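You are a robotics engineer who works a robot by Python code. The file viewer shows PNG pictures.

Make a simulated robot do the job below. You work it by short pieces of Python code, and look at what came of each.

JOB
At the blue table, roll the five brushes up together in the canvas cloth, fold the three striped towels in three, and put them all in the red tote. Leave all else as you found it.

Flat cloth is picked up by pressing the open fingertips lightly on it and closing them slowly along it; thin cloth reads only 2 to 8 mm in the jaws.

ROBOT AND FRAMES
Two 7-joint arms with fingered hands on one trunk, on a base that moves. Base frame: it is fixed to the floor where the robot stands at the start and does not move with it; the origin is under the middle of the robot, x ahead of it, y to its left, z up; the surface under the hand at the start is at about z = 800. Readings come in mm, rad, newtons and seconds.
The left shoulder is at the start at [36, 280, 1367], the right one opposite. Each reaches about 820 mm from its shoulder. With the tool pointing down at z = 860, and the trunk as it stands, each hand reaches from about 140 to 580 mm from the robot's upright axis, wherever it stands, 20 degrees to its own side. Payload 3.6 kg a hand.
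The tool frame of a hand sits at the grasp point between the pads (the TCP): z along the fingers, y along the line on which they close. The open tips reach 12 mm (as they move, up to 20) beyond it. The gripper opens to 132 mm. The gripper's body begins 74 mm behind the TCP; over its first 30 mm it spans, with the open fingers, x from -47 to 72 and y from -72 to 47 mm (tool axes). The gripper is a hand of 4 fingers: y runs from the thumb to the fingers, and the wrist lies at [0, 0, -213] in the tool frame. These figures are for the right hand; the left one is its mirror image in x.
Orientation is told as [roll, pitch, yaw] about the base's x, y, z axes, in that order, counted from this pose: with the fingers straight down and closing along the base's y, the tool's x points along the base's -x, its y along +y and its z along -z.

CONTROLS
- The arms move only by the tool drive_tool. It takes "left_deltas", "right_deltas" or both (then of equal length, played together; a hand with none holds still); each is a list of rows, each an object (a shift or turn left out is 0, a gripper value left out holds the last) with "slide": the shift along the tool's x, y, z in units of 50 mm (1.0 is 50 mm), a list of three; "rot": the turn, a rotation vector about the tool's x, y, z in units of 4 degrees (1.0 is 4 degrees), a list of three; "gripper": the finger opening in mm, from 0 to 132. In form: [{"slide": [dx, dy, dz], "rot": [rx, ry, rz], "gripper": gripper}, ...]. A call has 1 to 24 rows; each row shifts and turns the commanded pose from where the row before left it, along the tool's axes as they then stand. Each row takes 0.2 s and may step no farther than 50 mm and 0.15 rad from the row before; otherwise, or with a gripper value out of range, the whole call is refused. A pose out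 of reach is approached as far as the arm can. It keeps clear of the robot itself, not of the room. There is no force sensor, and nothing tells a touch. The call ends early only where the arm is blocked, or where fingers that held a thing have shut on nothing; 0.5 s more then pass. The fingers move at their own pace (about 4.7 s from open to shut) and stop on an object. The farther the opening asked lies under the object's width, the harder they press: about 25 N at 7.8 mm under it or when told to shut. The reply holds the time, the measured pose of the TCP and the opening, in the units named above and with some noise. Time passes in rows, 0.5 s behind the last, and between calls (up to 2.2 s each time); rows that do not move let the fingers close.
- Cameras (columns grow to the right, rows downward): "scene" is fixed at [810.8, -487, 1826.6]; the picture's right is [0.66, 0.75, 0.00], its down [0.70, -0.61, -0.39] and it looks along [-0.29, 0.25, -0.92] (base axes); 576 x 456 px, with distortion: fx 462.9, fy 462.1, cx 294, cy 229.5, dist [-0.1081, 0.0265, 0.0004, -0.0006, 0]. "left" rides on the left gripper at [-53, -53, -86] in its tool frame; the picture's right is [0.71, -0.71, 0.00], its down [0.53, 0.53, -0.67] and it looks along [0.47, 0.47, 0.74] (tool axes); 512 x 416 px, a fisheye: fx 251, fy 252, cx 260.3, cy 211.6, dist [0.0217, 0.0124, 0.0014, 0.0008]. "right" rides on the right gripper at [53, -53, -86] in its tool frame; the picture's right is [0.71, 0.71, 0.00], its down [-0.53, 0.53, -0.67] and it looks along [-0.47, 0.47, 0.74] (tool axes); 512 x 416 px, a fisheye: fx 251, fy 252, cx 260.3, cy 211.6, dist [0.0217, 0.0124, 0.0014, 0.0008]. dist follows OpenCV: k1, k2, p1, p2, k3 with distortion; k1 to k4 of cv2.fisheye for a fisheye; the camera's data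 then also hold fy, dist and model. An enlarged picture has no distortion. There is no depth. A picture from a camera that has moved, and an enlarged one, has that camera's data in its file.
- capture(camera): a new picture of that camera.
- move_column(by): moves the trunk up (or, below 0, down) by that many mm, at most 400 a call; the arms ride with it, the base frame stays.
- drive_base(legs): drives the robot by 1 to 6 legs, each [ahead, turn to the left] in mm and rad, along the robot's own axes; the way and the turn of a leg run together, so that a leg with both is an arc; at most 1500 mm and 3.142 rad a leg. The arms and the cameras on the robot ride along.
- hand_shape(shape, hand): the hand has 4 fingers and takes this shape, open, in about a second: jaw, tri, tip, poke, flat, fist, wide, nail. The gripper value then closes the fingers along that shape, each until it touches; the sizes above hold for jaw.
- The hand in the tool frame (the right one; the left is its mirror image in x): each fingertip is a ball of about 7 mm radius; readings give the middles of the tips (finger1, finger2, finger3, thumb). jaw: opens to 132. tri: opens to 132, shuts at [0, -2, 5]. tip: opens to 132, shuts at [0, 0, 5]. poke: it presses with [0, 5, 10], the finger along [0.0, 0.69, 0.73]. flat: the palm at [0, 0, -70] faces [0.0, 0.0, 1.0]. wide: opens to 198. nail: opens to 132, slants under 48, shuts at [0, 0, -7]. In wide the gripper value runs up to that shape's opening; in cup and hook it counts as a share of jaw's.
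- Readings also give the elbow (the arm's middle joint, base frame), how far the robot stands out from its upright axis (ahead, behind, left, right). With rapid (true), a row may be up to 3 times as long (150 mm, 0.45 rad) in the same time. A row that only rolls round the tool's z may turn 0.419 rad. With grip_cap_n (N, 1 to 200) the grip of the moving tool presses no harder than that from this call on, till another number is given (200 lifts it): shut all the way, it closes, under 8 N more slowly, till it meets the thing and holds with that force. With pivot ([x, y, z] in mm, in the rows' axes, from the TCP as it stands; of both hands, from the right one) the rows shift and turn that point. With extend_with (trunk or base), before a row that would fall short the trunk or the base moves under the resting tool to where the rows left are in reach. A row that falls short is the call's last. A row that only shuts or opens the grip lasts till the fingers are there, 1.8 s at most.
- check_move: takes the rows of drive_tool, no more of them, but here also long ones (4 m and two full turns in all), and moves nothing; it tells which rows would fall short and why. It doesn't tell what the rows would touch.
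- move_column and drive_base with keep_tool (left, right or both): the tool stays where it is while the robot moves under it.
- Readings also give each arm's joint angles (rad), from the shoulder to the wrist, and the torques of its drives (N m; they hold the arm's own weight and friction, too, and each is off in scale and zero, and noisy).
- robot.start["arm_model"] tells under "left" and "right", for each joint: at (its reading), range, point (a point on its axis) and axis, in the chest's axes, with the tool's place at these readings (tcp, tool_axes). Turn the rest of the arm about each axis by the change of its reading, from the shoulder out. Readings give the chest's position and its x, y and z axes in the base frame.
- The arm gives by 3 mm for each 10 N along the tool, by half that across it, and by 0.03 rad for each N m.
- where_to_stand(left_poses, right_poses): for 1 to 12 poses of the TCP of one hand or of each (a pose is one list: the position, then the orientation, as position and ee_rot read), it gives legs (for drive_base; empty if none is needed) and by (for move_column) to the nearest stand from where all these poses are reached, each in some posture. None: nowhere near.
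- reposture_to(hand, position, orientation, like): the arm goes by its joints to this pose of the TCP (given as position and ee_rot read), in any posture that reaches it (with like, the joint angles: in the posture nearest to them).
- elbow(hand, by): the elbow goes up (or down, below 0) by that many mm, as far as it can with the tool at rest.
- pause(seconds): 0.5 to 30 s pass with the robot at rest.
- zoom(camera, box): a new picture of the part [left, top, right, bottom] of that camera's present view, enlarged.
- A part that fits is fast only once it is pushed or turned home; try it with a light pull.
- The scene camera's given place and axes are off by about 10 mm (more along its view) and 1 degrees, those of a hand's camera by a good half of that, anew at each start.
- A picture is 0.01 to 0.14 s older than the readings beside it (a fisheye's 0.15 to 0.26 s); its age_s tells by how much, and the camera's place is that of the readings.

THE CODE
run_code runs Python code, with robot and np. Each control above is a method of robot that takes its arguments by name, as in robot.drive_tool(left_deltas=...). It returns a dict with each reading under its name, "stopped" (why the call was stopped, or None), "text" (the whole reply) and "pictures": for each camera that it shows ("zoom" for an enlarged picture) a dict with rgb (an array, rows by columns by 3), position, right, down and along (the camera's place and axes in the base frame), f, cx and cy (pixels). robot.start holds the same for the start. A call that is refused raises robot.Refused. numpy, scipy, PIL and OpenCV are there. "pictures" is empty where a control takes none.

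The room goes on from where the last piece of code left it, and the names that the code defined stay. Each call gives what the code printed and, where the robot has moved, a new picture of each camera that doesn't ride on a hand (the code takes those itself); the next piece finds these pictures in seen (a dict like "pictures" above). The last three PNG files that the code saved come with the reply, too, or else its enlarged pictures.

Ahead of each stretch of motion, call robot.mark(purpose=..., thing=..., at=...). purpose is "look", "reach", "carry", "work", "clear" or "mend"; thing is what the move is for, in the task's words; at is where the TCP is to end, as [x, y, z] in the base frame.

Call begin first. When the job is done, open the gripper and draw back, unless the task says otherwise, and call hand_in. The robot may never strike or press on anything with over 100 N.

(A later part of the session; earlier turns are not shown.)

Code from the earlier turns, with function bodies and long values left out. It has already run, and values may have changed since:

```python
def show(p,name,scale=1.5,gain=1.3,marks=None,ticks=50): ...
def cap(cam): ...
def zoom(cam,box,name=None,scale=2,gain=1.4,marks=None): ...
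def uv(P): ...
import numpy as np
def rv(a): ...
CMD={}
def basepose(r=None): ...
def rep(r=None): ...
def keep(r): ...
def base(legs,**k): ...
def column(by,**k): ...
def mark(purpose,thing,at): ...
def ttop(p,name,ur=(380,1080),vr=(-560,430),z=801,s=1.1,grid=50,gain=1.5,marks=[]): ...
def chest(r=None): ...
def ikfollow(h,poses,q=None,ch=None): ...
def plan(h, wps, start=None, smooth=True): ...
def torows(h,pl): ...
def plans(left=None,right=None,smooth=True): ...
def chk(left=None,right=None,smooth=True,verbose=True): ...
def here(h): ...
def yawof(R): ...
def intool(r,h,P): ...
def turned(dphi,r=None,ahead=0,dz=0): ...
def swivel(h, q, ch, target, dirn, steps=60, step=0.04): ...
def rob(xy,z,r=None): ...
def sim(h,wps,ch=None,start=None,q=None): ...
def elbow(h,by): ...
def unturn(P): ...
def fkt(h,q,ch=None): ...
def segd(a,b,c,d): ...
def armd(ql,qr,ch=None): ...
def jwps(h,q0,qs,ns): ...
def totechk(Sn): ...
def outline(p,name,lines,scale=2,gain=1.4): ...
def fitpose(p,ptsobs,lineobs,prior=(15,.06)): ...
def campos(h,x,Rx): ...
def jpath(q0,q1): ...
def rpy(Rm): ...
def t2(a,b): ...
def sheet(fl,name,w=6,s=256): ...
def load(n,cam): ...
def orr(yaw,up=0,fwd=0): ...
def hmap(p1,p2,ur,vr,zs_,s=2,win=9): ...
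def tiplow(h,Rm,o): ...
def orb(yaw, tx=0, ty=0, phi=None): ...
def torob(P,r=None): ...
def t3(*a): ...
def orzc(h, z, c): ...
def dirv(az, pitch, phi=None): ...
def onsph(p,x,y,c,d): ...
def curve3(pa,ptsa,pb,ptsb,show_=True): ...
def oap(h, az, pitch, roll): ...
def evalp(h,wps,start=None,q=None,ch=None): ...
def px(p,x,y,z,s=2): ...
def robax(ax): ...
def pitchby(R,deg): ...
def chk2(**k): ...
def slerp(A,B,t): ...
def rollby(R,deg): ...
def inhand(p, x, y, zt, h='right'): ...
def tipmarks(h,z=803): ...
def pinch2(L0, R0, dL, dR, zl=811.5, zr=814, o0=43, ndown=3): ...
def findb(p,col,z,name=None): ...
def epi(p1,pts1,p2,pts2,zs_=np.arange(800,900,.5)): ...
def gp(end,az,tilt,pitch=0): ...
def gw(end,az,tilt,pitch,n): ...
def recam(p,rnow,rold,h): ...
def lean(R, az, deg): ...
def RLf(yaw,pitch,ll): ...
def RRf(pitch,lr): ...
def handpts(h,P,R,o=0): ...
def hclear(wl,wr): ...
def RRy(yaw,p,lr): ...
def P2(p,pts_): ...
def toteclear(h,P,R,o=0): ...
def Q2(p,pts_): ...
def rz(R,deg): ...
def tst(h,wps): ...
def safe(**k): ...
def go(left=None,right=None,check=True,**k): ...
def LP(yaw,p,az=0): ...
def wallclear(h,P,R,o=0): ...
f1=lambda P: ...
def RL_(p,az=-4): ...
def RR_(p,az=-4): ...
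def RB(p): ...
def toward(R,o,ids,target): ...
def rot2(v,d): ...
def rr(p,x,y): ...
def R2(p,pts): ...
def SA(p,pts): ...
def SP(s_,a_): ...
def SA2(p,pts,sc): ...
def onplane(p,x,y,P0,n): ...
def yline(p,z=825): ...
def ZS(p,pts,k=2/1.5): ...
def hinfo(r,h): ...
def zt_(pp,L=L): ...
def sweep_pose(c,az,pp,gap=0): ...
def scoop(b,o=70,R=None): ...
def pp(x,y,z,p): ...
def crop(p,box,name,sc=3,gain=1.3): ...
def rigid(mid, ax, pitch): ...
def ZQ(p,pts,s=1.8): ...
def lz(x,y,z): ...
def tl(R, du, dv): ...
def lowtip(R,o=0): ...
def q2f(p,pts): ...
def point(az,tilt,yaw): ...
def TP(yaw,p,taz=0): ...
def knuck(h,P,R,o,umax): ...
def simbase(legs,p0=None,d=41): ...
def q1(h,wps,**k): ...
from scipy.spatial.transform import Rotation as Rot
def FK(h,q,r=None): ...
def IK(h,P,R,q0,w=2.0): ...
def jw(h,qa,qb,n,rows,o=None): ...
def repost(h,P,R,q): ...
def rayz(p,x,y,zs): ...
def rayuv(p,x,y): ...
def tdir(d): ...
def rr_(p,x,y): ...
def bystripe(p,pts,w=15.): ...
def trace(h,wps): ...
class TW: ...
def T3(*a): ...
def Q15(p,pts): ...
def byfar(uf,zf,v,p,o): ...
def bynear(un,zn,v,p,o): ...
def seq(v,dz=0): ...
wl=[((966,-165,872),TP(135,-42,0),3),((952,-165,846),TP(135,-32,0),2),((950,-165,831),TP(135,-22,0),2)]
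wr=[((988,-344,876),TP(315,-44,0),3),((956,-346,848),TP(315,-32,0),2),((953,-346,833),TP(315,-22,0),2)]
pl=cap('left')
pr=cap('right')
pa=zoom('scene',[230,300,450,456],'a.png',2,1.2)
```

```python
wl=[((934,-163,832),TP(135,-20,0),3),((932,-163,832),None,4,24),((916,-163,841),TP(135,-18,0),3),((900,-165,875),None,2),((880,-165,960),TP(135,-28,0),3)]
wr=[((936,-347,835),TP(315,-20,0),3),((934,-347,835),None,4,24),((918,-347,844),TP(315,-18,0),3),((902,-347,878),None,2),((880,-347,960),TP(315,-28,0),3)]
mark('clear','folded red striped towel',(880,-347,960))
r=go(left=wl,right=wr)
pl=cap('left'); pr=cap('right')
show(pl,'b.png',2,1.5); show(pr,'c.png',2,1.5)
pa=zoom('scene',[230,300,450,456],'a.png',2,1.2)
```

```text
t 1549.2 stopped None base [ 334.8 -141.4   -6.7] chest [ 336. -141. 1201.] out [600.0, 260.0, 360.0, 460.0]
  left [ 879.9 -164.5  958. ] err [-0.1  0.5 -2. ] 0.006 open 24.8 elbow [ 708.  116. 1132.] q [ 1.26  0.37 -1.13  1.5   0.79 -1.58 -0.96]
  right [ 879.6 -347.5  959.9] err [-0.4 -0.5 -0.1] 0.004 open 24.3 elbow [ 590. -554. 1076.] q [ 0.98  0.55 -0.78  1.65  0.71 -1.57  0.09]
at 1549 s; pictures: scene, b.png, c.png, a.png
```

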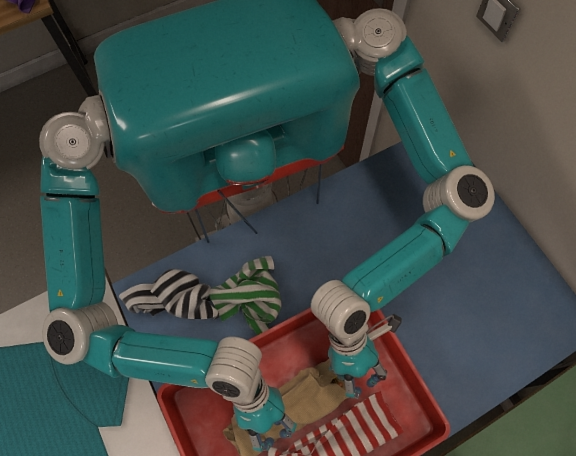

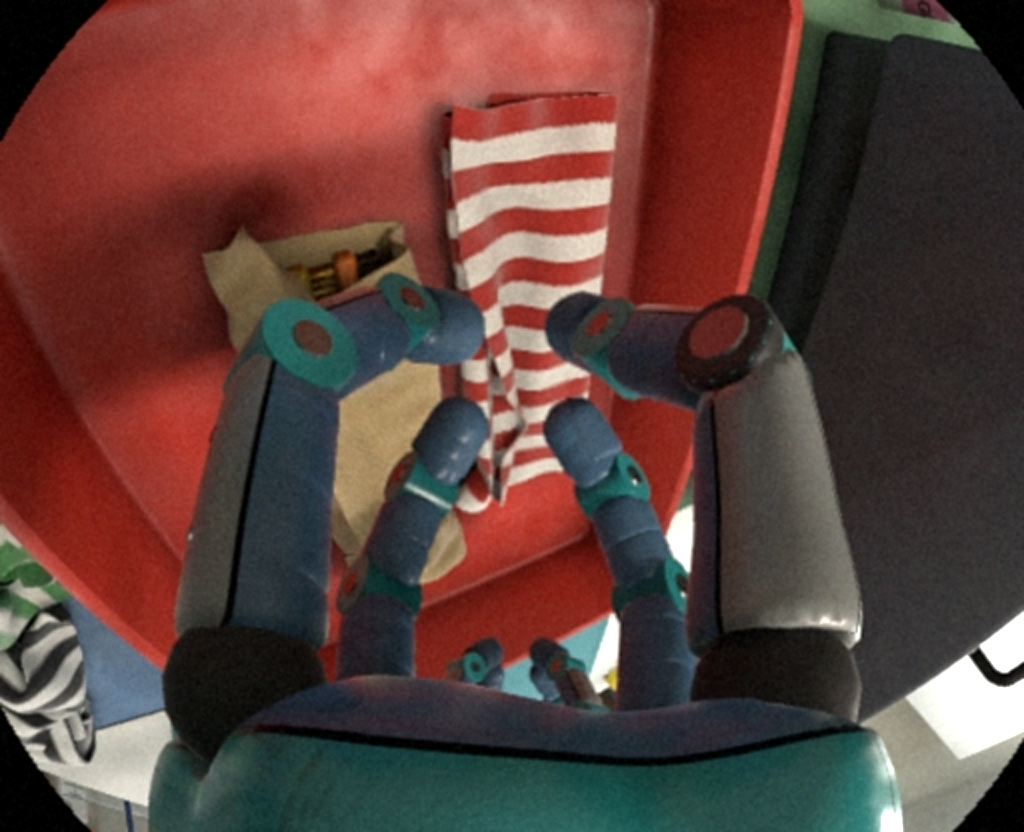

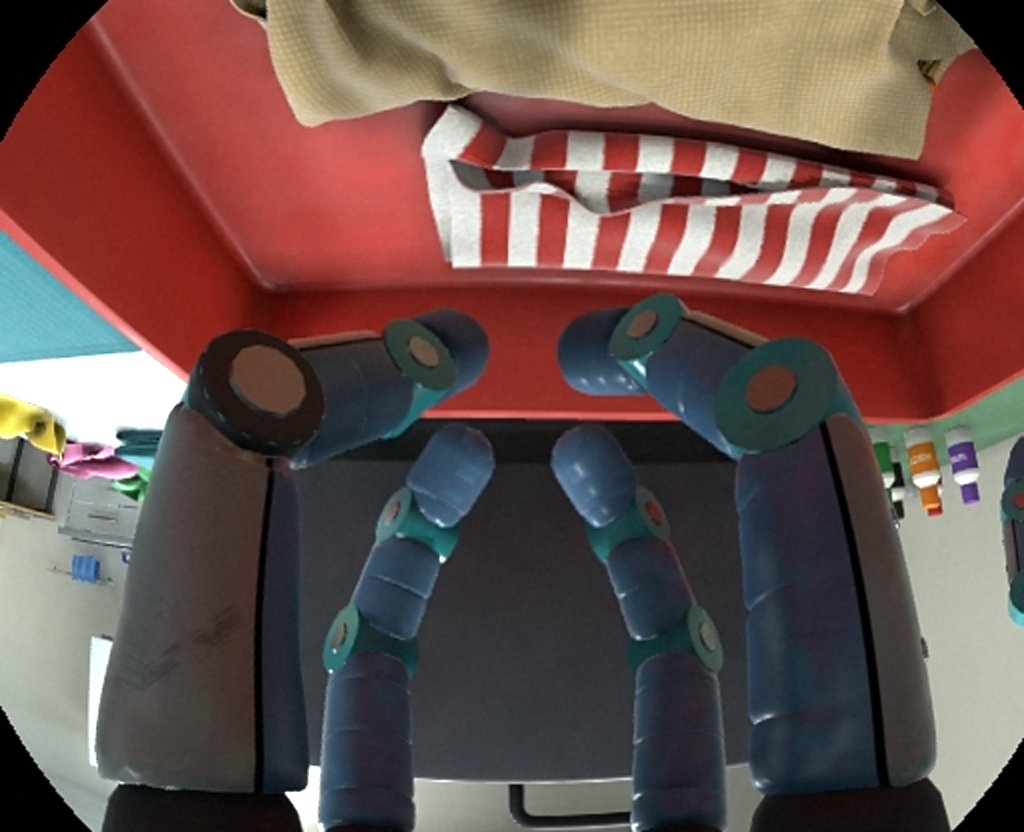

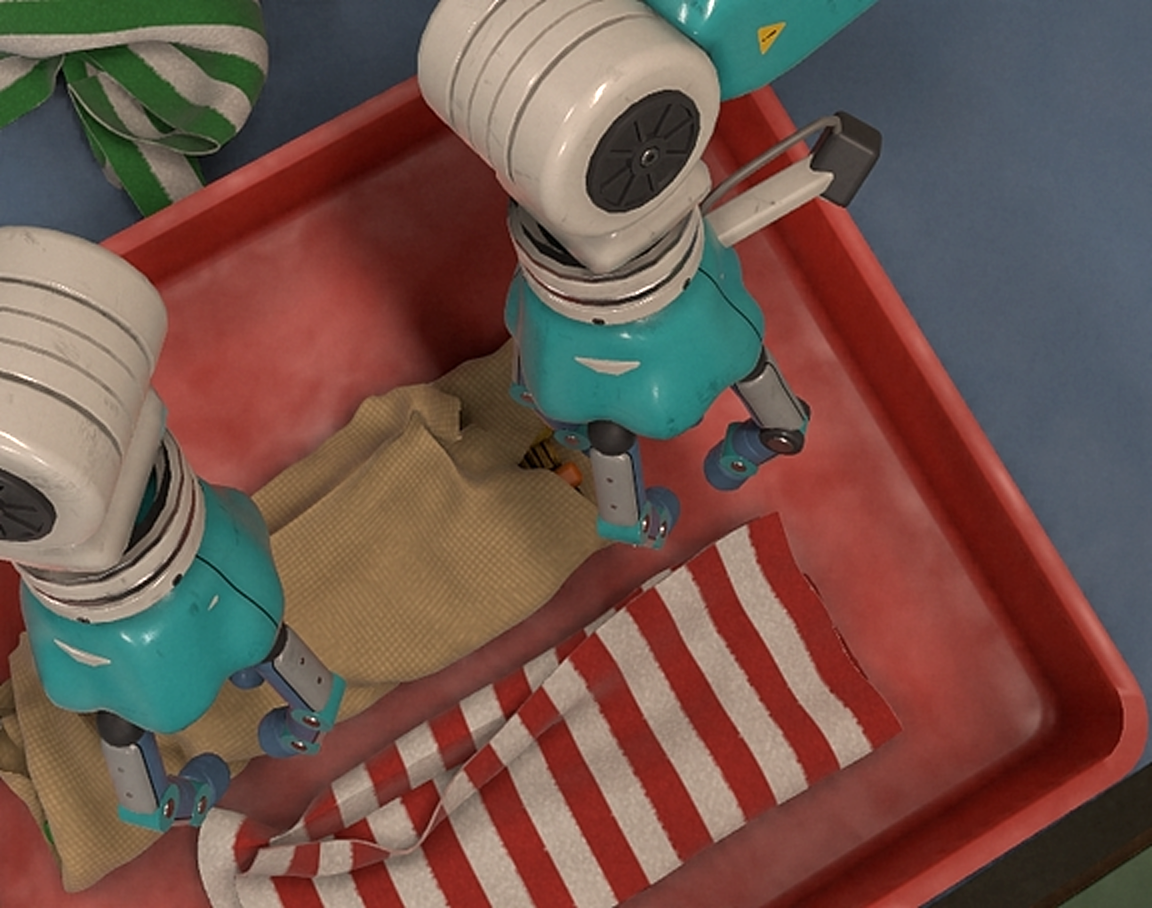

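```python
pa=zoom('scene',[260,410,340,456],'a.png',2,1.4)
zr=zoom('right',[195,35,400,150],'b.png',2,1.3)
zl=zoom('left',[215,150,305,270],'c.png',2,1.4)
```

```text
at 1549 s; pictures: a.png, b.png, c.png
```

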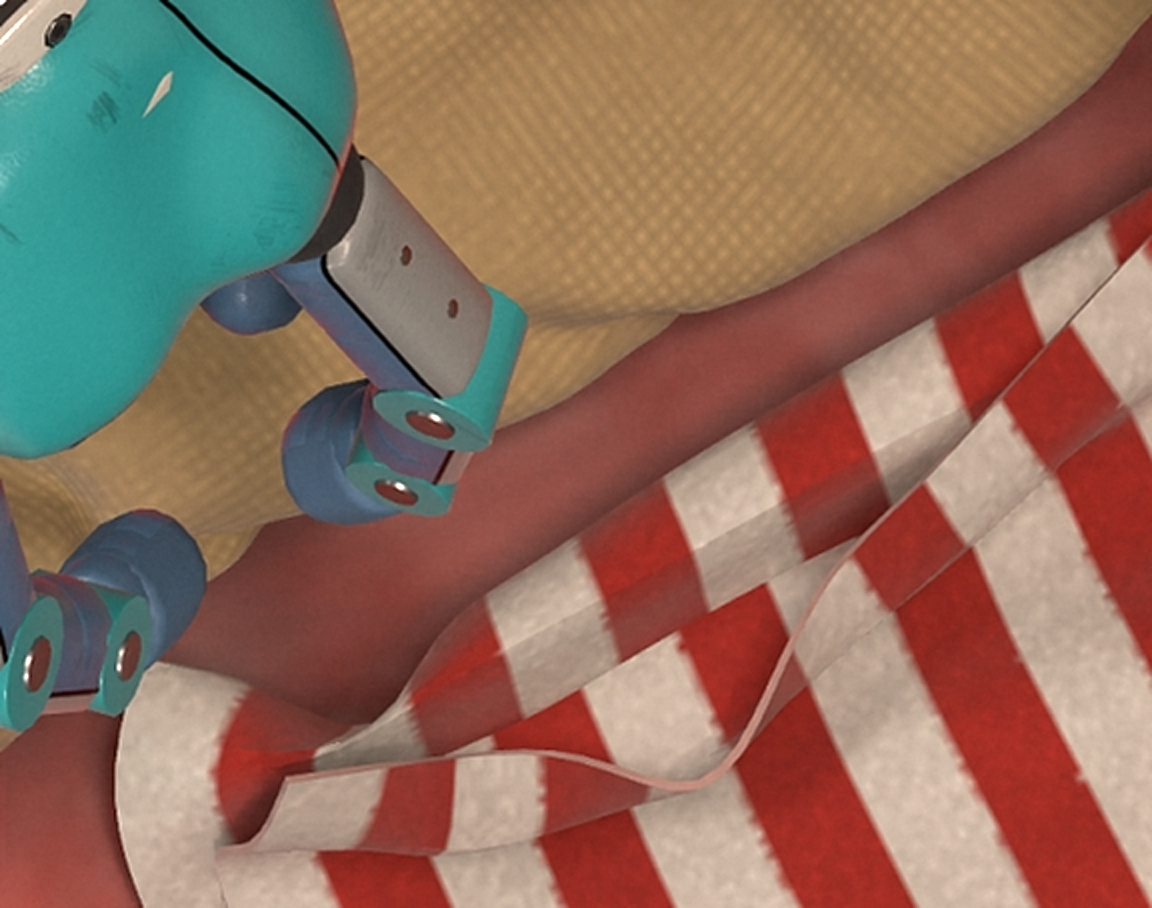

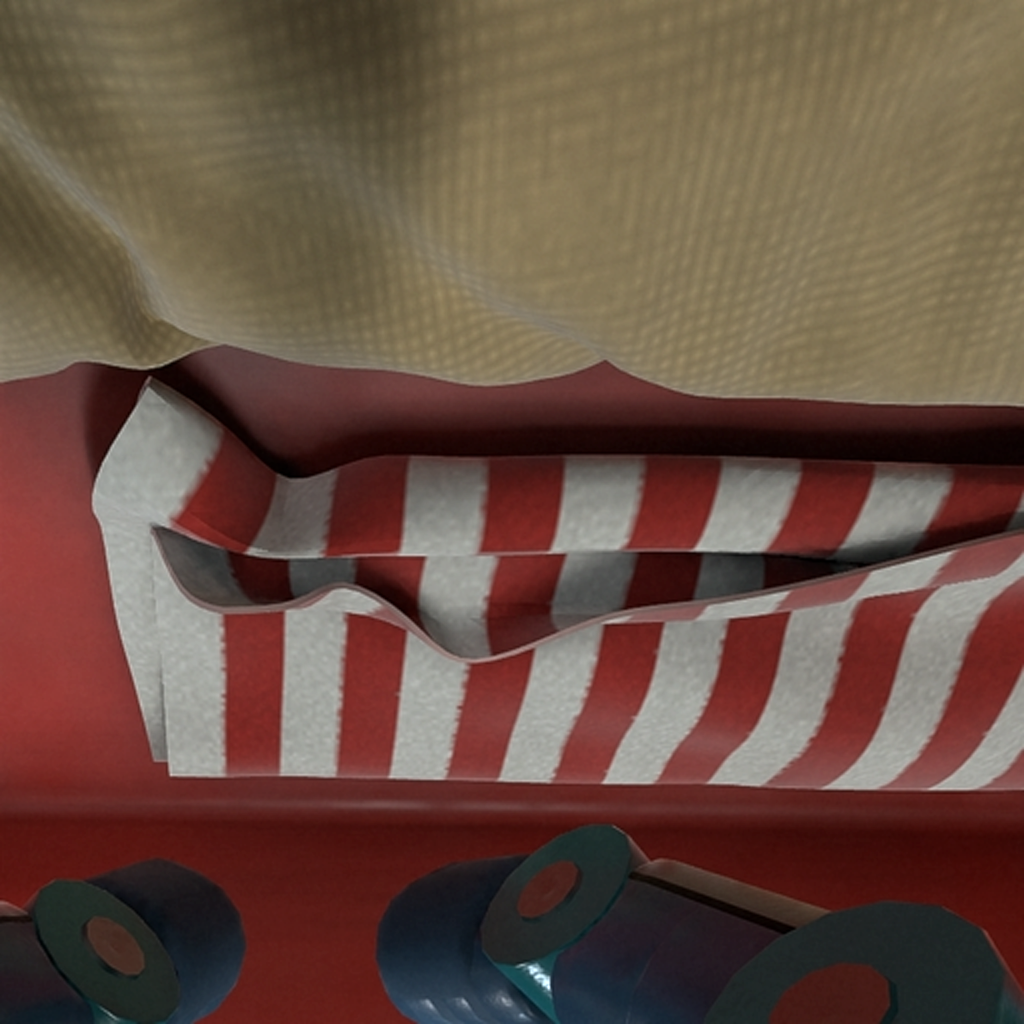

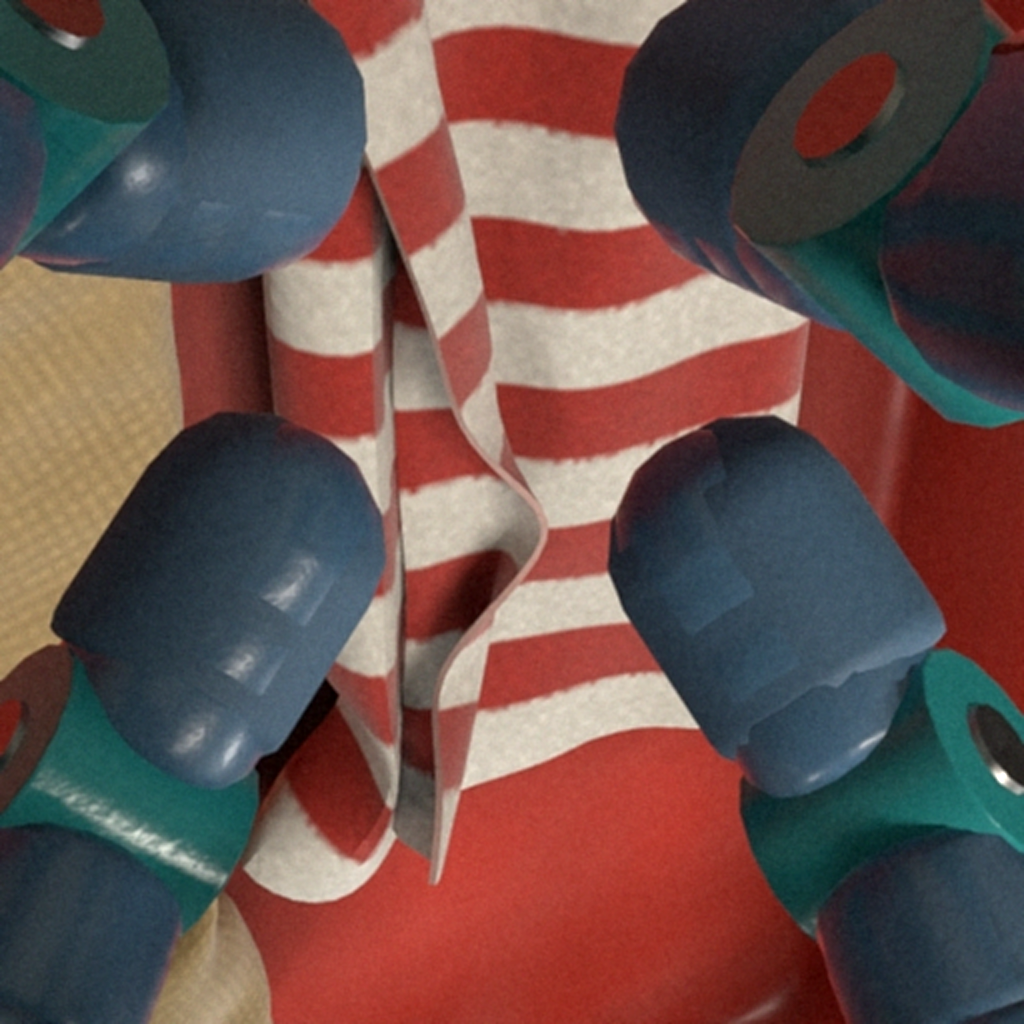

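```python
print('corner'); t3((pa,288,777),(zr,153,527),(zl,433,882))
print('bulge'); t3((pa,700,787),(zr,475,660),(zl,547,530))
print('base of cuff'); t3((pa,318,852),(zr,222,612))
print('ridge 12/11'); t3((pa,583,690),(zr,565,552))
print('near fold corner'); t3((pa,155,662),(zr,150,377))
print('near fold 12/11'); t3((pa,582,540),(zr,566,457))
print('far fold',Q2(zr,[(170,775,812),(600,785,812)]))
```

```text
corner
uv [ 929. -370.  833.] rob [ 617. -157.  833.] [7.4, 7.9, 3.8]
bulge
uv [ 959. -311.  828.] rob [640. -95. 828.] [1.9, 2.3, 2.1]
base of cuff
uv [ 939. -364.  838.] rob [ 627. -150.  838.] [0.8, 0.8]
ridge 12/11
uv [ 935. -310.  832.] rob [616. -97. 832.] [12.5, 12.5]
near fold corner
uv [ 908. -374.  817.] rob [ 596. -164.  817.] [1.2, 1.2]
near fold 12/11
uv [ 921. -306.  822.] rob [601. -95. 822.] [6.5, 6.5]
far fold [(1023, -387), (1027, -261)]
at 1549 s; pictures: none, as the robot has not moved
```

```python
wr=[(bynear(965,880,-332,-30,50),TP(315,-30,0),4,50),(bynear(980,824,-332,-30,50),None,3),(bynear(928,822,-332,-22,50),TP(315,-22,0),5),(bynear(924,850,-332,-22,50),None,2),((880,-340,960),TP(315,-28,0),3)]
print([w[0] for w in wr]); tst('right',wr); print([toteclear('right',w[0],TP(315,-28,0),50) for w in wr])
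print(hclear([(tuple(uv(CMD['left'][0])),CMD['left'][1])]*2,[(wr[0][0],wr[0][1]),(wr[2][0],wr[2][1])]))
mark('work','folded red striped towel, raised edge',wr[2][0])
r=go(right=wr)
pr=cap('right'); show(pr,'c.png',2,1.5)
pa=zoom('scene',[230,300,450,456],'a.png',2,1.2)
zr=zoom('right',[195,35,400,150],'b.png',2,1.3)
```

```text
[(np.float64(982.1), -332, np.float64(895.6)), (np.float64(997.1), -332, np.float64(839.6)), (np.float64(947.1), -332, np.float64(835.1)), (np.float64(943.1), -332, np.float64(863.1)), (880, -340, 960)]
right q [ 0.98  0.53 -0.78  1.64  0.7  -1.57  0.08] elbow vmax -431 zmin 1064 rob [ 304. -373. 1075.] err 0.0 ['every row is in reach']
[35, 11, 61, 65, 100]
[72, 67]
Traceback (most recent call last):
  File "code706", line 5, in <module>
    r=go(right=wr)
  File "code304", line 8, in go
    r=go1(left=left,right=right,**k)
  File "code122", line 9, in go
    assert max(np.linalg.norm(d['slide']) for d in rows)<=lim and max(np.linalg.norm(d['rot'])*np.radians(4) for d in rows)<=.15*lim,'row too long '+h
           ^^^^^^^^^^^^^^^^^^^^^^^^^^^^^^^^^^^^^^^^^^^^^^^^^^^^^^^^^^^^^^^^^^^^^^^^^^^^^^^^^^^^^^^^^^^^^^^^^^^^^^^^^^^^^^^^^^^^^^^^^
AssertionError: row too long right
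at 1549 s; pictures: scene
```

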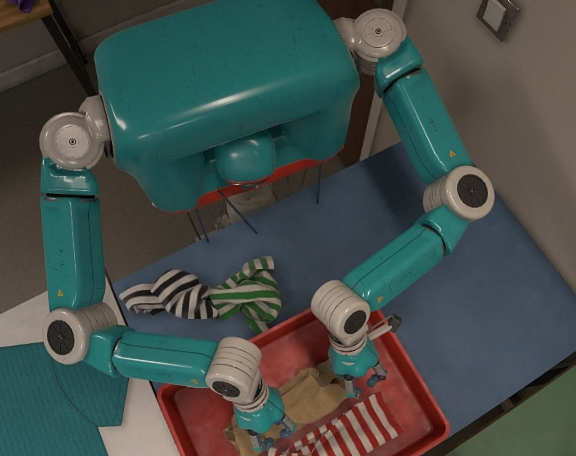

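```python
wr[-1]=((880,-340,960),TP(315,-28,0),4)
r=go(right=wr)
pr=cap('right'); show(pr,'c.png',2,1.5)
pa=zoom('scene',[230,300,450,456],'a.png',2,1.2)
zr=zoom('right',[195,35,400,150],'b.png',2,1.3)
```

```text
t 1553.4 stopped None base [ 334.8 -141.4   -6.7] chest [ 337. -141. 1201.] out [610.0, 260.0, 360.0, 450.0]
  left [ 880.1 -164.3  958.3] err [ 0.1  0.7 -1.7] 0.006 open 24.8 elbow [ 708.  116. 1132.] q [ 1.27  0.37 -1.13  1.5   0.79 -1.58 -0.96]
  right [ 880.1 -340.7  959.8] err [ 0.1 -0.7 -0.2] 0.007 open 50.0 elbow [ 593. -550. 1076.] q [ 0.98  0.54 -0.78  1.65  0.7  -1.57  0.1 ]
at 1553 s; pictures: scene, c.png, a.png, b.png
```

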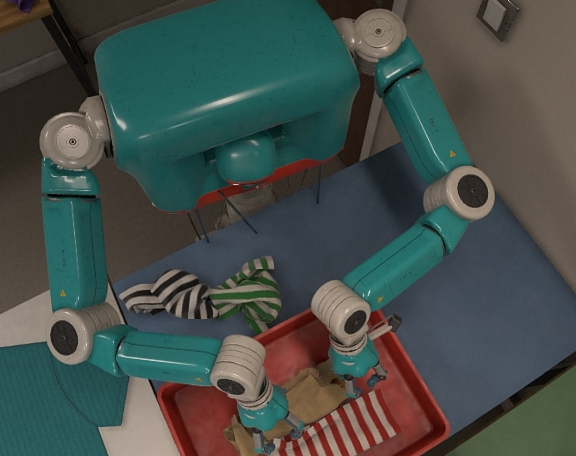

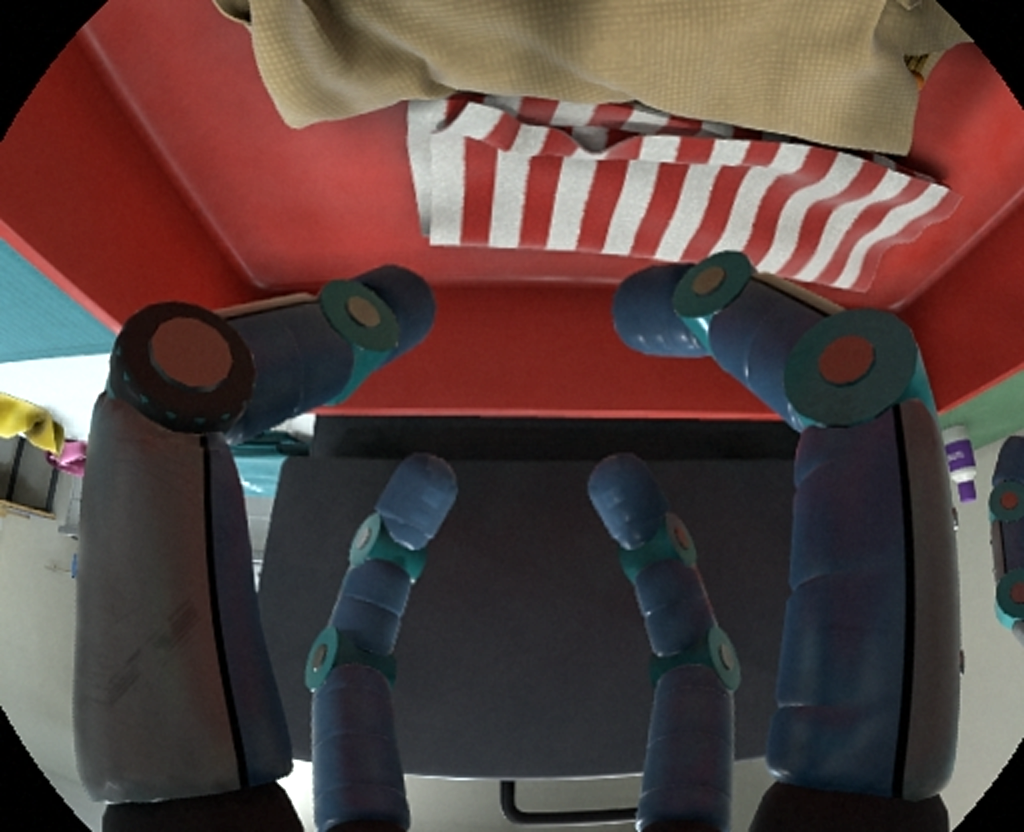

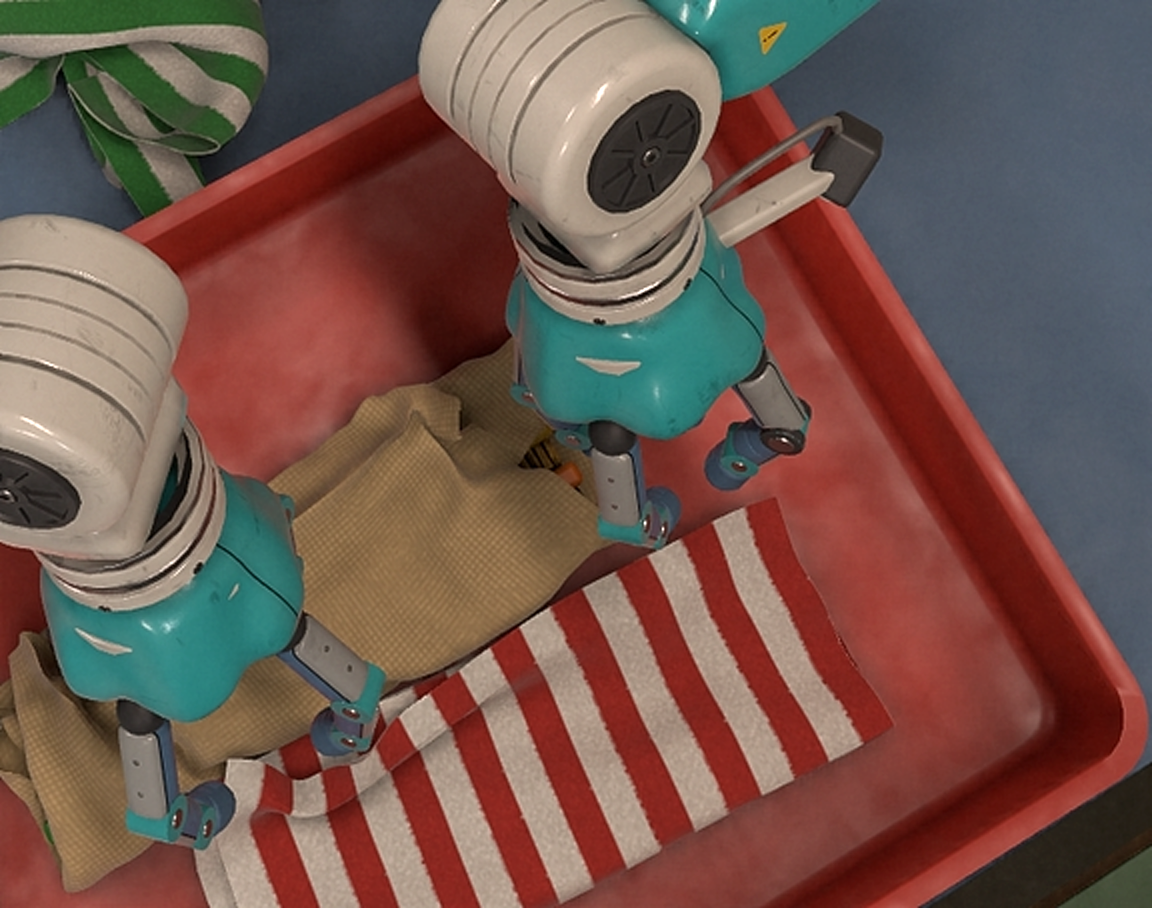

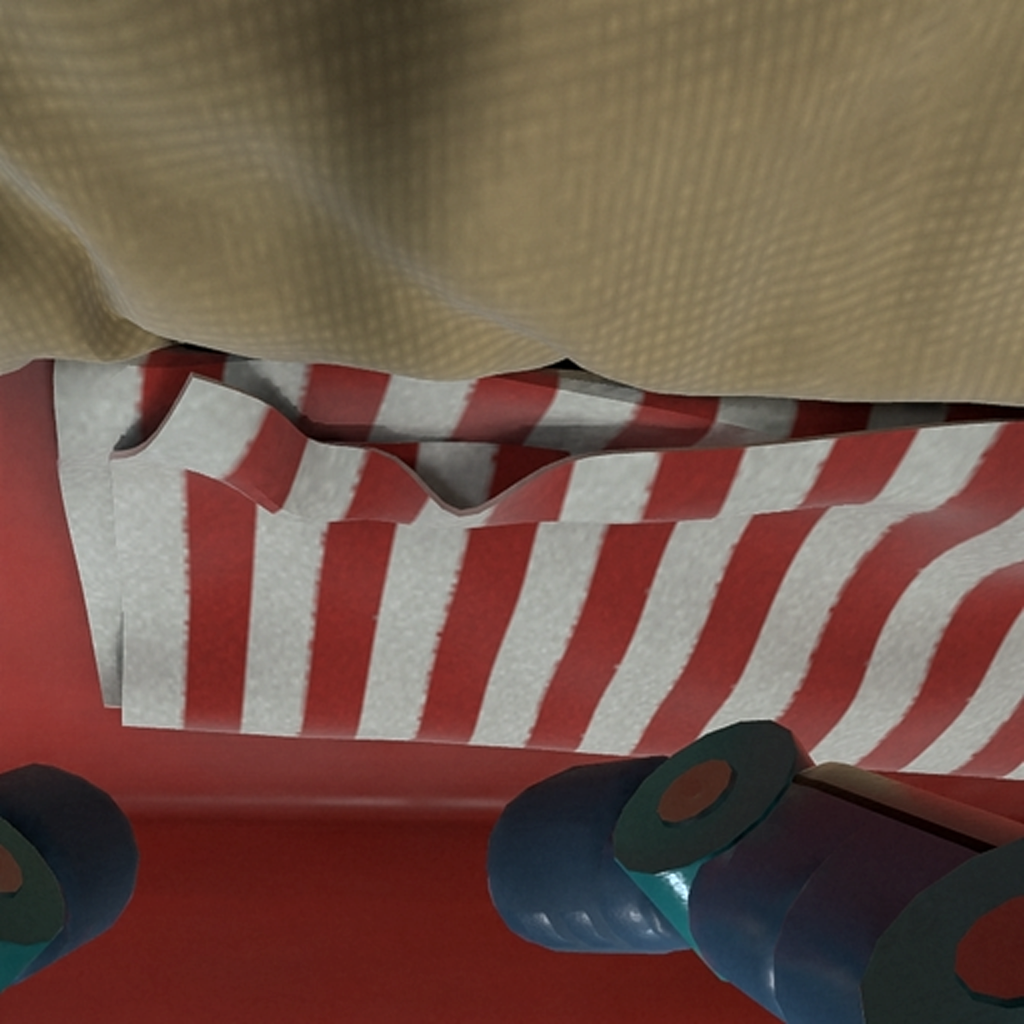

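```python
simbase([[-110,28],[-135,-21]])
mark('reach','green striped towel',(640,-200,1060))
r=column(90)
r=base([[-110,28],[-135,-21]])
HD=float(basepose()[2])
pl=cap('left'); pr=cap('right')
show(pl,'b.png',2,1.4); show(pr,'c.png',2,1.3)
pa=zoom('scene',[190,245,300,345],'a.png',2,1.3)
```

```text
[ 229. -175.] 21.3
[  95. -185.] 0.3
t 1555.1 stopped None base [ 334.8 -141.4   -6.7] chest [ 334. -141. 1291.] out [610.0, 260.0, 360.0, 440.0]
  left [ 879.8 -165.  1047.5] err [0. 0. 0.] 0.000 open 24.8 elbow [ 702.  113. 1213.] q [ 1.23  0.35 -1.09  1.48  0.75 -1.6  -0.99]
  right [ 879.7 -340.4 1048.4] err [0. 0. 0.] 0.000 open 50.0 elbow [ 587. -539. 1153.] q [ 0.94  0.49 -0.72  1.63  0.65 -1.61  0.04]
t 1558.6 stopped None base [  92.7 -177.9    0.1] chest [  96. -178. 1291.] out [610.0, 260.0, 360.0, 440.0]
  left [ 640.9 -136.9 1048.5] err [0. 0. 0.] 0.000 open 24.8 elbow [ 432.  117. 1214.] q [ 1.23  0.34 -1.09  1.48  0.76 -1.6  -0.99]
  right [ 661.6 -311.2 1049.5] err [0. 0. 0.] 0.000 open 50.0 elbow [ 395. -544. 1153.] q [ 0.94  0.49 -0.72  1.63  0.65 -1.61  0.04]
at 1559 s; pictures: scene, b.png, c.png, a.png
```

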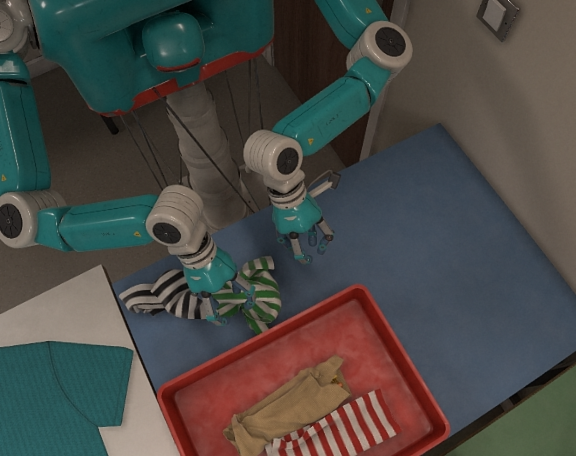

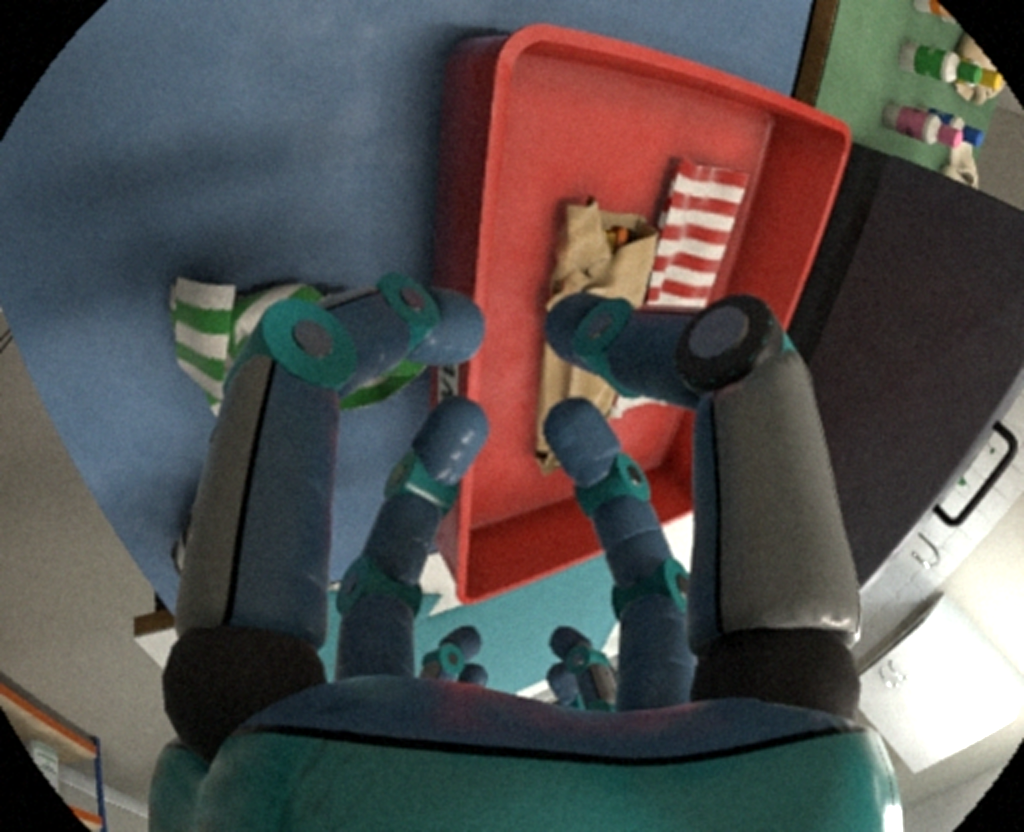

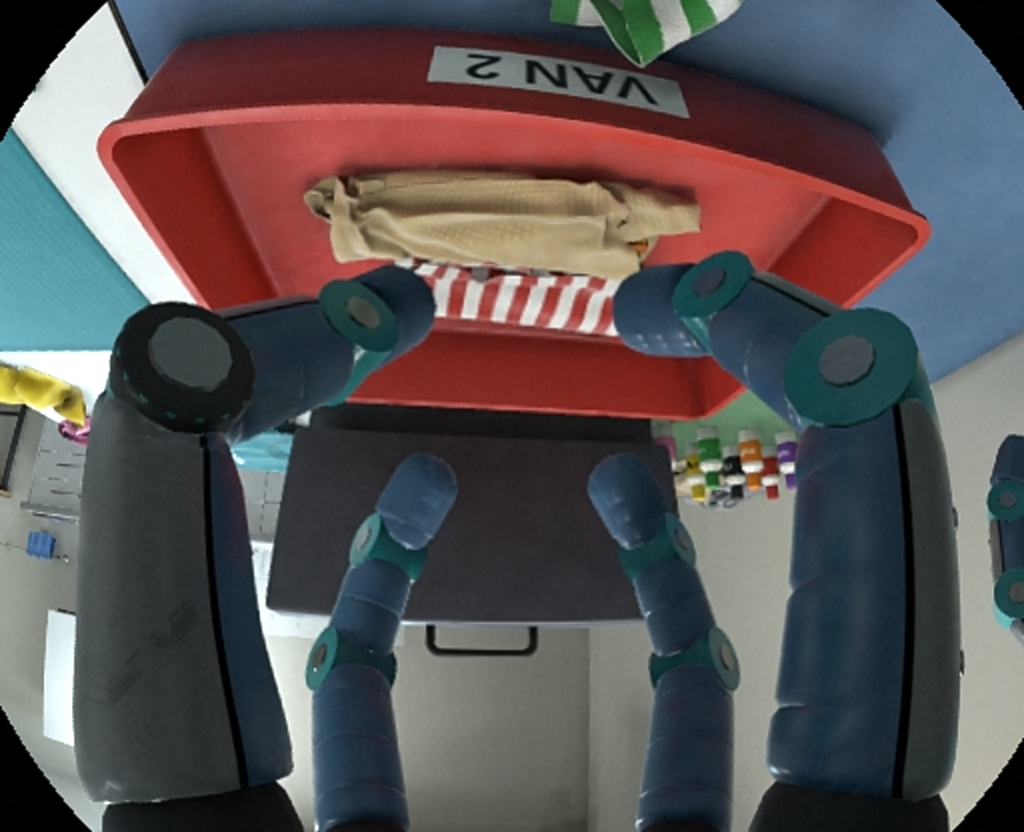

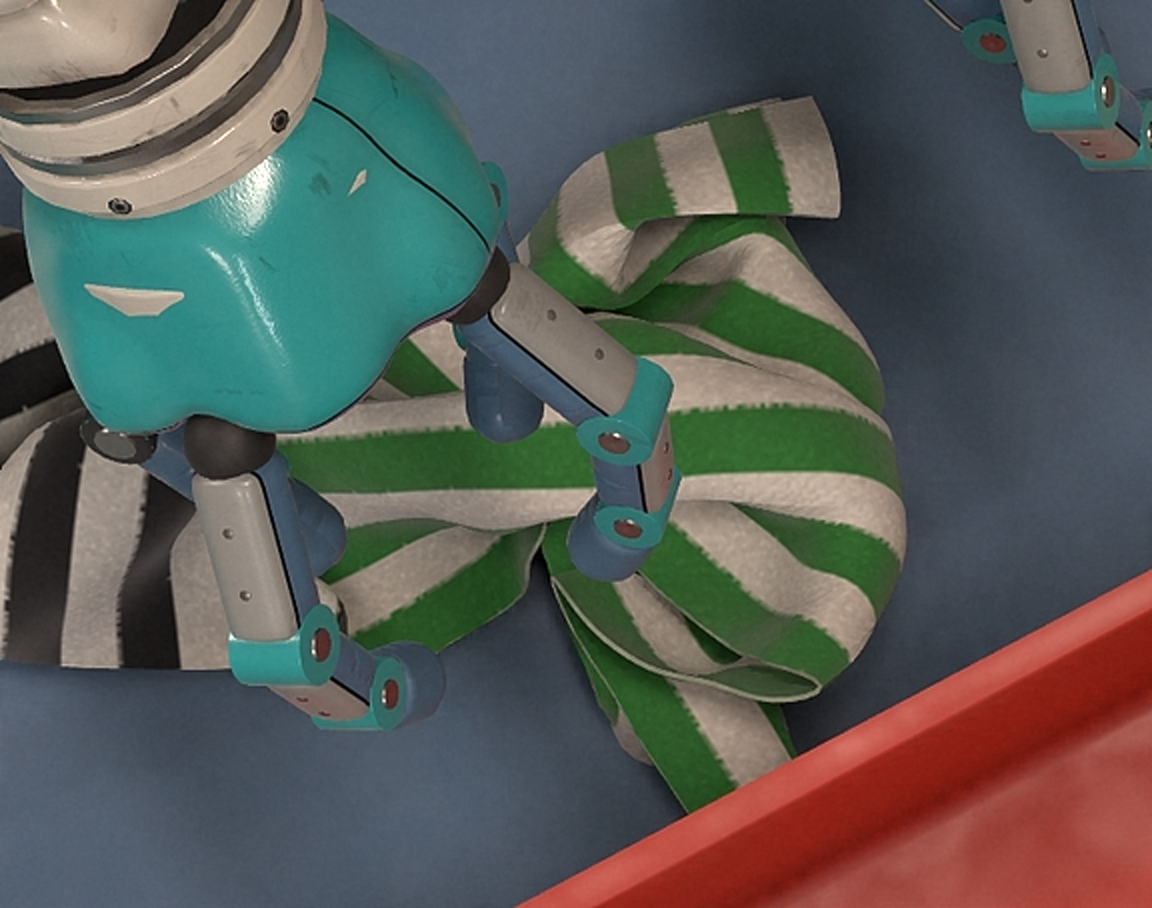

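```python
zl=zoom('left',[70,120,170,220],'b.png',2,1.4)
print('G3'); t3((pa,838,217),(pl,235,285))
print('fold end'); t3((pa,812,97),(pl,177,277))
```

```text
G3
uv [ 575. -189.  824.] rob [482. -12. 824.] [0.5, 0.5]
fold end
uv [ 540. -179.  817.] rob [447.  -2. 817.] [0.3, 0.3]
at 1559 s; pictures: b.png
```

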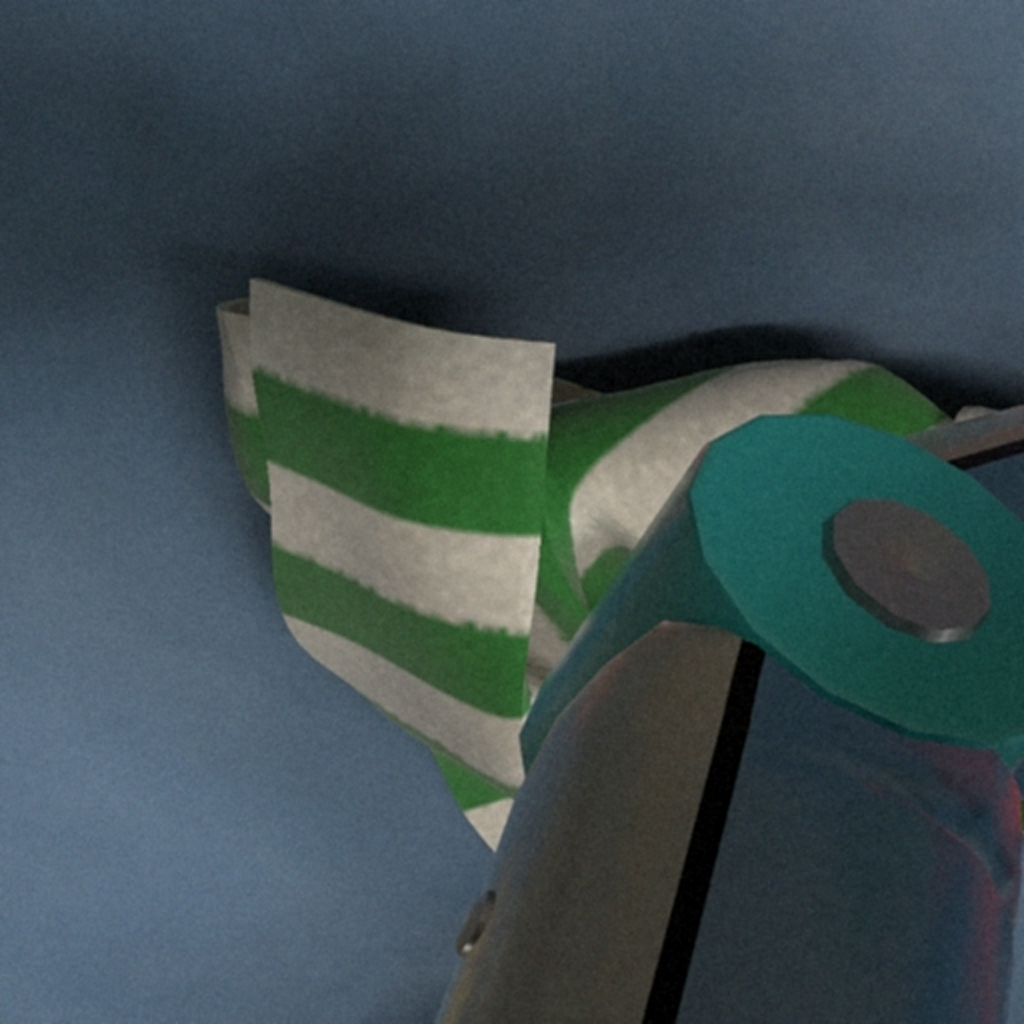

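```python
RA=TP(132,0,0)
wl=[((625,-200,980),TP(135,-16,0),4,44),((600,-295,900),TP(133,-4,0),4,44),((595,-319,862),RA,3,44)]
RW=TP(225,-62,62); PW=(570,-490,1050)
R0=CMD['right'][1]
wr=[((635,-400,1060),slerp(R0,RW,.36),4,46),((595,-465,1055),slerp(R0,RW,.73),4,46),(PW,RW,3,46)]
trace('left',wl); trace('right',wr); tst('left',wl+[((595,-319,812),RA,2)]); tst('right',wr)
print(hclear([(w[0],w[1]) for w in wl]+[((595,-319,812),RA)],[(w[0],w[1]) for w in wr]+[(PW,RW)]))
print(np.degrees(Rot.from_matrix(R0.T@RW).magnitude()))
```

```text
left (625, -200, 980) q [ 1.23  0.12 -1.1   1.11  0.88 -1.46 -1.2 ] elb [ 422.   50. 1194.]
left (600, -295, 900) q [ 1.38 -0.31 -1.1   0.3   1.09 -1.18 -1.61] elb [ 373.  -81. 1217.]
left (595, -319, 862) q [ 1.26 -0.29 -1.36  0.38  1.26 -1.23 -1.47] elb [ 367.  -66. 1180.]
vmax 105 err 74.5
right (635, -400, 1060) q [ 0.65  0.69 -0.37  1.78  0.99 -1.46 -0.  ] elb [ 328. -627. 1123.]
right (595, -465, 1055) q [ 0.35  0.75 -0.05  1.78  1.36 -1.33 -0.11] elb [ 248. -662. 1089.]
right (570, -490, 1050) q [ 0.2   0.69  0.12  1.72  1.59 -1.3  -0.17] elb [ 205. -657. 1064.]
vmax -569 err 0.0
left q [ 1.13 -0.06 -1.49  0.81  1.21 -1.19 -1.3 ] elbow vmax 105 zmin 1149 rob [ 295.  182. 1149.] err 123.5 ["left hand would fall short: row 6, 7, 8, 9, 10, 11, 12, 13 (row 6: the arm would meet the robot's body; short by 12.0 mm and 0.017 rad; no clear posture reaches the last "]
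right q [ 0.2   0.69  0.12  1.72  1.59 -1.3  -0.17] elbow vmax -569 zmin 1064 rob [ 111. -480. 1064.] err 0.0 ['every row is in reach']
[112, 88, 100, 104]
67.58323196758118
at 1559 s; pictures: scene
```

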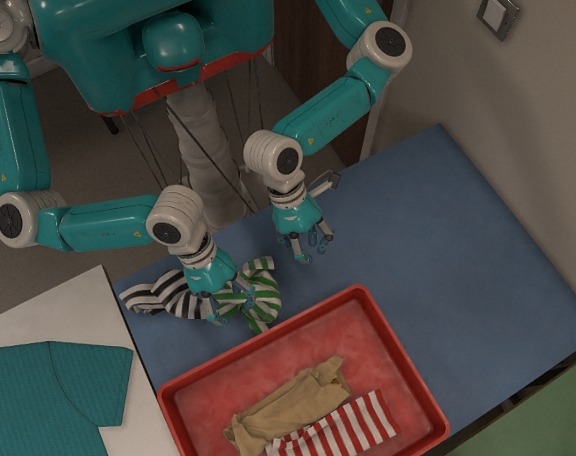

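```python
simbase([[50,-20]])
RW=LP(225,-62,66)
PWr=(480,-250,1060)
PW=tuple(np.round(rob(PWr[:2],PWr[2]))); print(PW)
R0=CMD['right'][1]
wr=[(PW,RW,9,46)]
wl=[(tuple(np.round(rob((490,60),1000))),LP(150,-16,0),9,44)]
trace('left',wl); trace('right',wr); tst('left',wl); tst('right',wr)
r=go(left=wl,right=wr)
r=base([[50,-20]])
HD=float(basepose()[2])
RA=TP(132,0,0)
wl=[((600,-305,910),TP(132,-4,0),4,44),((595,-319,862),RA,3,44)]
trace('left',wl); tst('left',wl+[((595,-319,812),RA,2)])
```

```text
[ 144. -172.] -19.9
(np.float64(573.0), np.float64(-427.0), np.float64(1060.0))
left (np.float64(583.0), np.float64(-117.0), np.float64(1000.0)) q [ 1.07  0.4  -1.03  1.6   0.86 -1.64 -0.86] elb [ 413.  148. 1172.]
vmax 148 err 0.0
right (np.float64(573.0), np.float64(-427.0), np.float64(1060.0)) q [ 0.27  0.62  0.02  1.79  1.51 -1.3  -0.08] elb [ 229. -636. 1057.]
vmax -564 err 0.0
left q [ 1.07  0.4  -1.03  1.6   0.86 -1.64 -0.86] elbow vmax 148 zmin 1172 rob [ 321.  325. 1172.] err 0.0 ['every row is in reach']
right q [ 0.27  0.62  0.02  1.79  1.51 -1.3  -0.08] elbow vmax -564 zmin 1057 rob [ 135. -459. 1057.] err 0.0 ['every row is in reach']
t 1561.5 stopped None base [  92.7 -177.9    0.1] chest [  96. -178. 1291.] out [540.0, 260.0, 390.0, 530.0]
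  left [ 582.4 -117.1 1000.2] err [-0.6 -0.1  0.2] 0.008 open 44.6 elbow [ 412.  150. 1172.] q [ 1.07  0.4  -1.02  1.61  0.86 -1.64 -0.86]
  right [ 572.5 -426.6 1059. ] err [-0.5  0.4 -1. ] 0.006 open 45.5 elbow [ 227. -637. 1058.] q [ 0.27  0.62  0.02  1.8   1.51 -1.3  -0.07]
t 1563.6 stopped None base [ 145.7 -170.5  -19.6] chest [ 146. -172. 1291.] out [540.0, 260.0, 390.0, 530.0]
  left [ 624.5 -280.2 1000. ] err [0. 0. 0.] 0.000 open 44.6 elbow [ 555.   27. 1173.] q [ 1.07  0.4  -1.02  1.61  0.86 -1.64 -0.86]
  right [ 510.4 -568.  1058.9] err [0. 0. 0.] 0.000 open 45.5 elbow [ 113. -649. 1058.] q [ 0.27  0.62  0.02  1.8   1.51 -1.29 -0.07]
left (600, -305, 910) q [ 1.03  0.2  -1.08  1.22  0.92 -1.54 -0.96] elb [ 526.  -23. 1144.]
left (595, -319, 862) q [ 1.01  0.09 -1.09  0.96  0.94 -1.43 -1.08] elb [ 505.  -50. 1133.]
vmax 15 err 0.0
left q [ 0.99 -0.01 -1.11  0.73  0.93 -1.29 -1.17] elbow vmax 15 zmin 1123 rob [ 285.  208. 1123.] err 0.0 ['every row is in reach']
at 1564 s; pictures: scene
```

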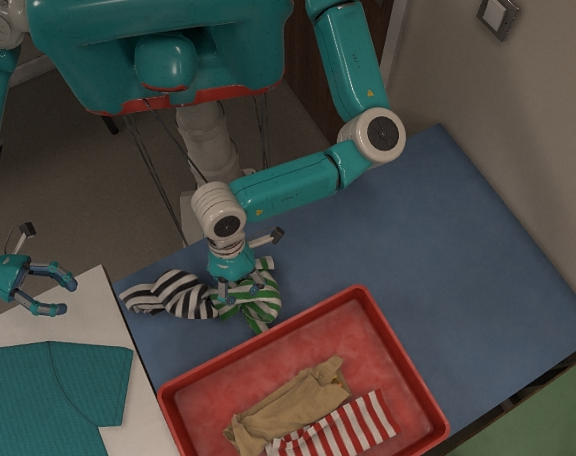

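```python
mark('reach','green striped towel, corner',(595,-319,812))
pl0=cap('left')
r=go(left=[((602,-308,925),TP(132,-5,0),3,44),((597,-319,872),RA,3,44)])
pl=cap('left'); show(pl,'b.png',2,1.4,marks=tipmarks('left',803))
show(pl0,'a.png',2,1.4)
```

```text
t 1565.3 stopped None base [ 145.8 -170.4  -19.7] chest [ 146. -172. 1291.] out [530.0, 260.0, 350.0, 530.0]
  left [ 597.1 -319.   871.8] err [ 0.1 -0.  -0.2] 0.003 open 44.6 elbow [ 509.  -47. 1137.] q [ 1.02  0.1  -1.08  1.    0.95 -1.46 -1.06]
  right [ 511.3 -567.4 1059.2] err [0.9 0.5 0.3] 0.002 open 45.5 elbow [ 114. -649. 1058.] q [ 0.27  0.62  0.02  1.8   1.51 -1.29 -0.07]
at 1565 s; pictures: scene, b.png, a.png
```

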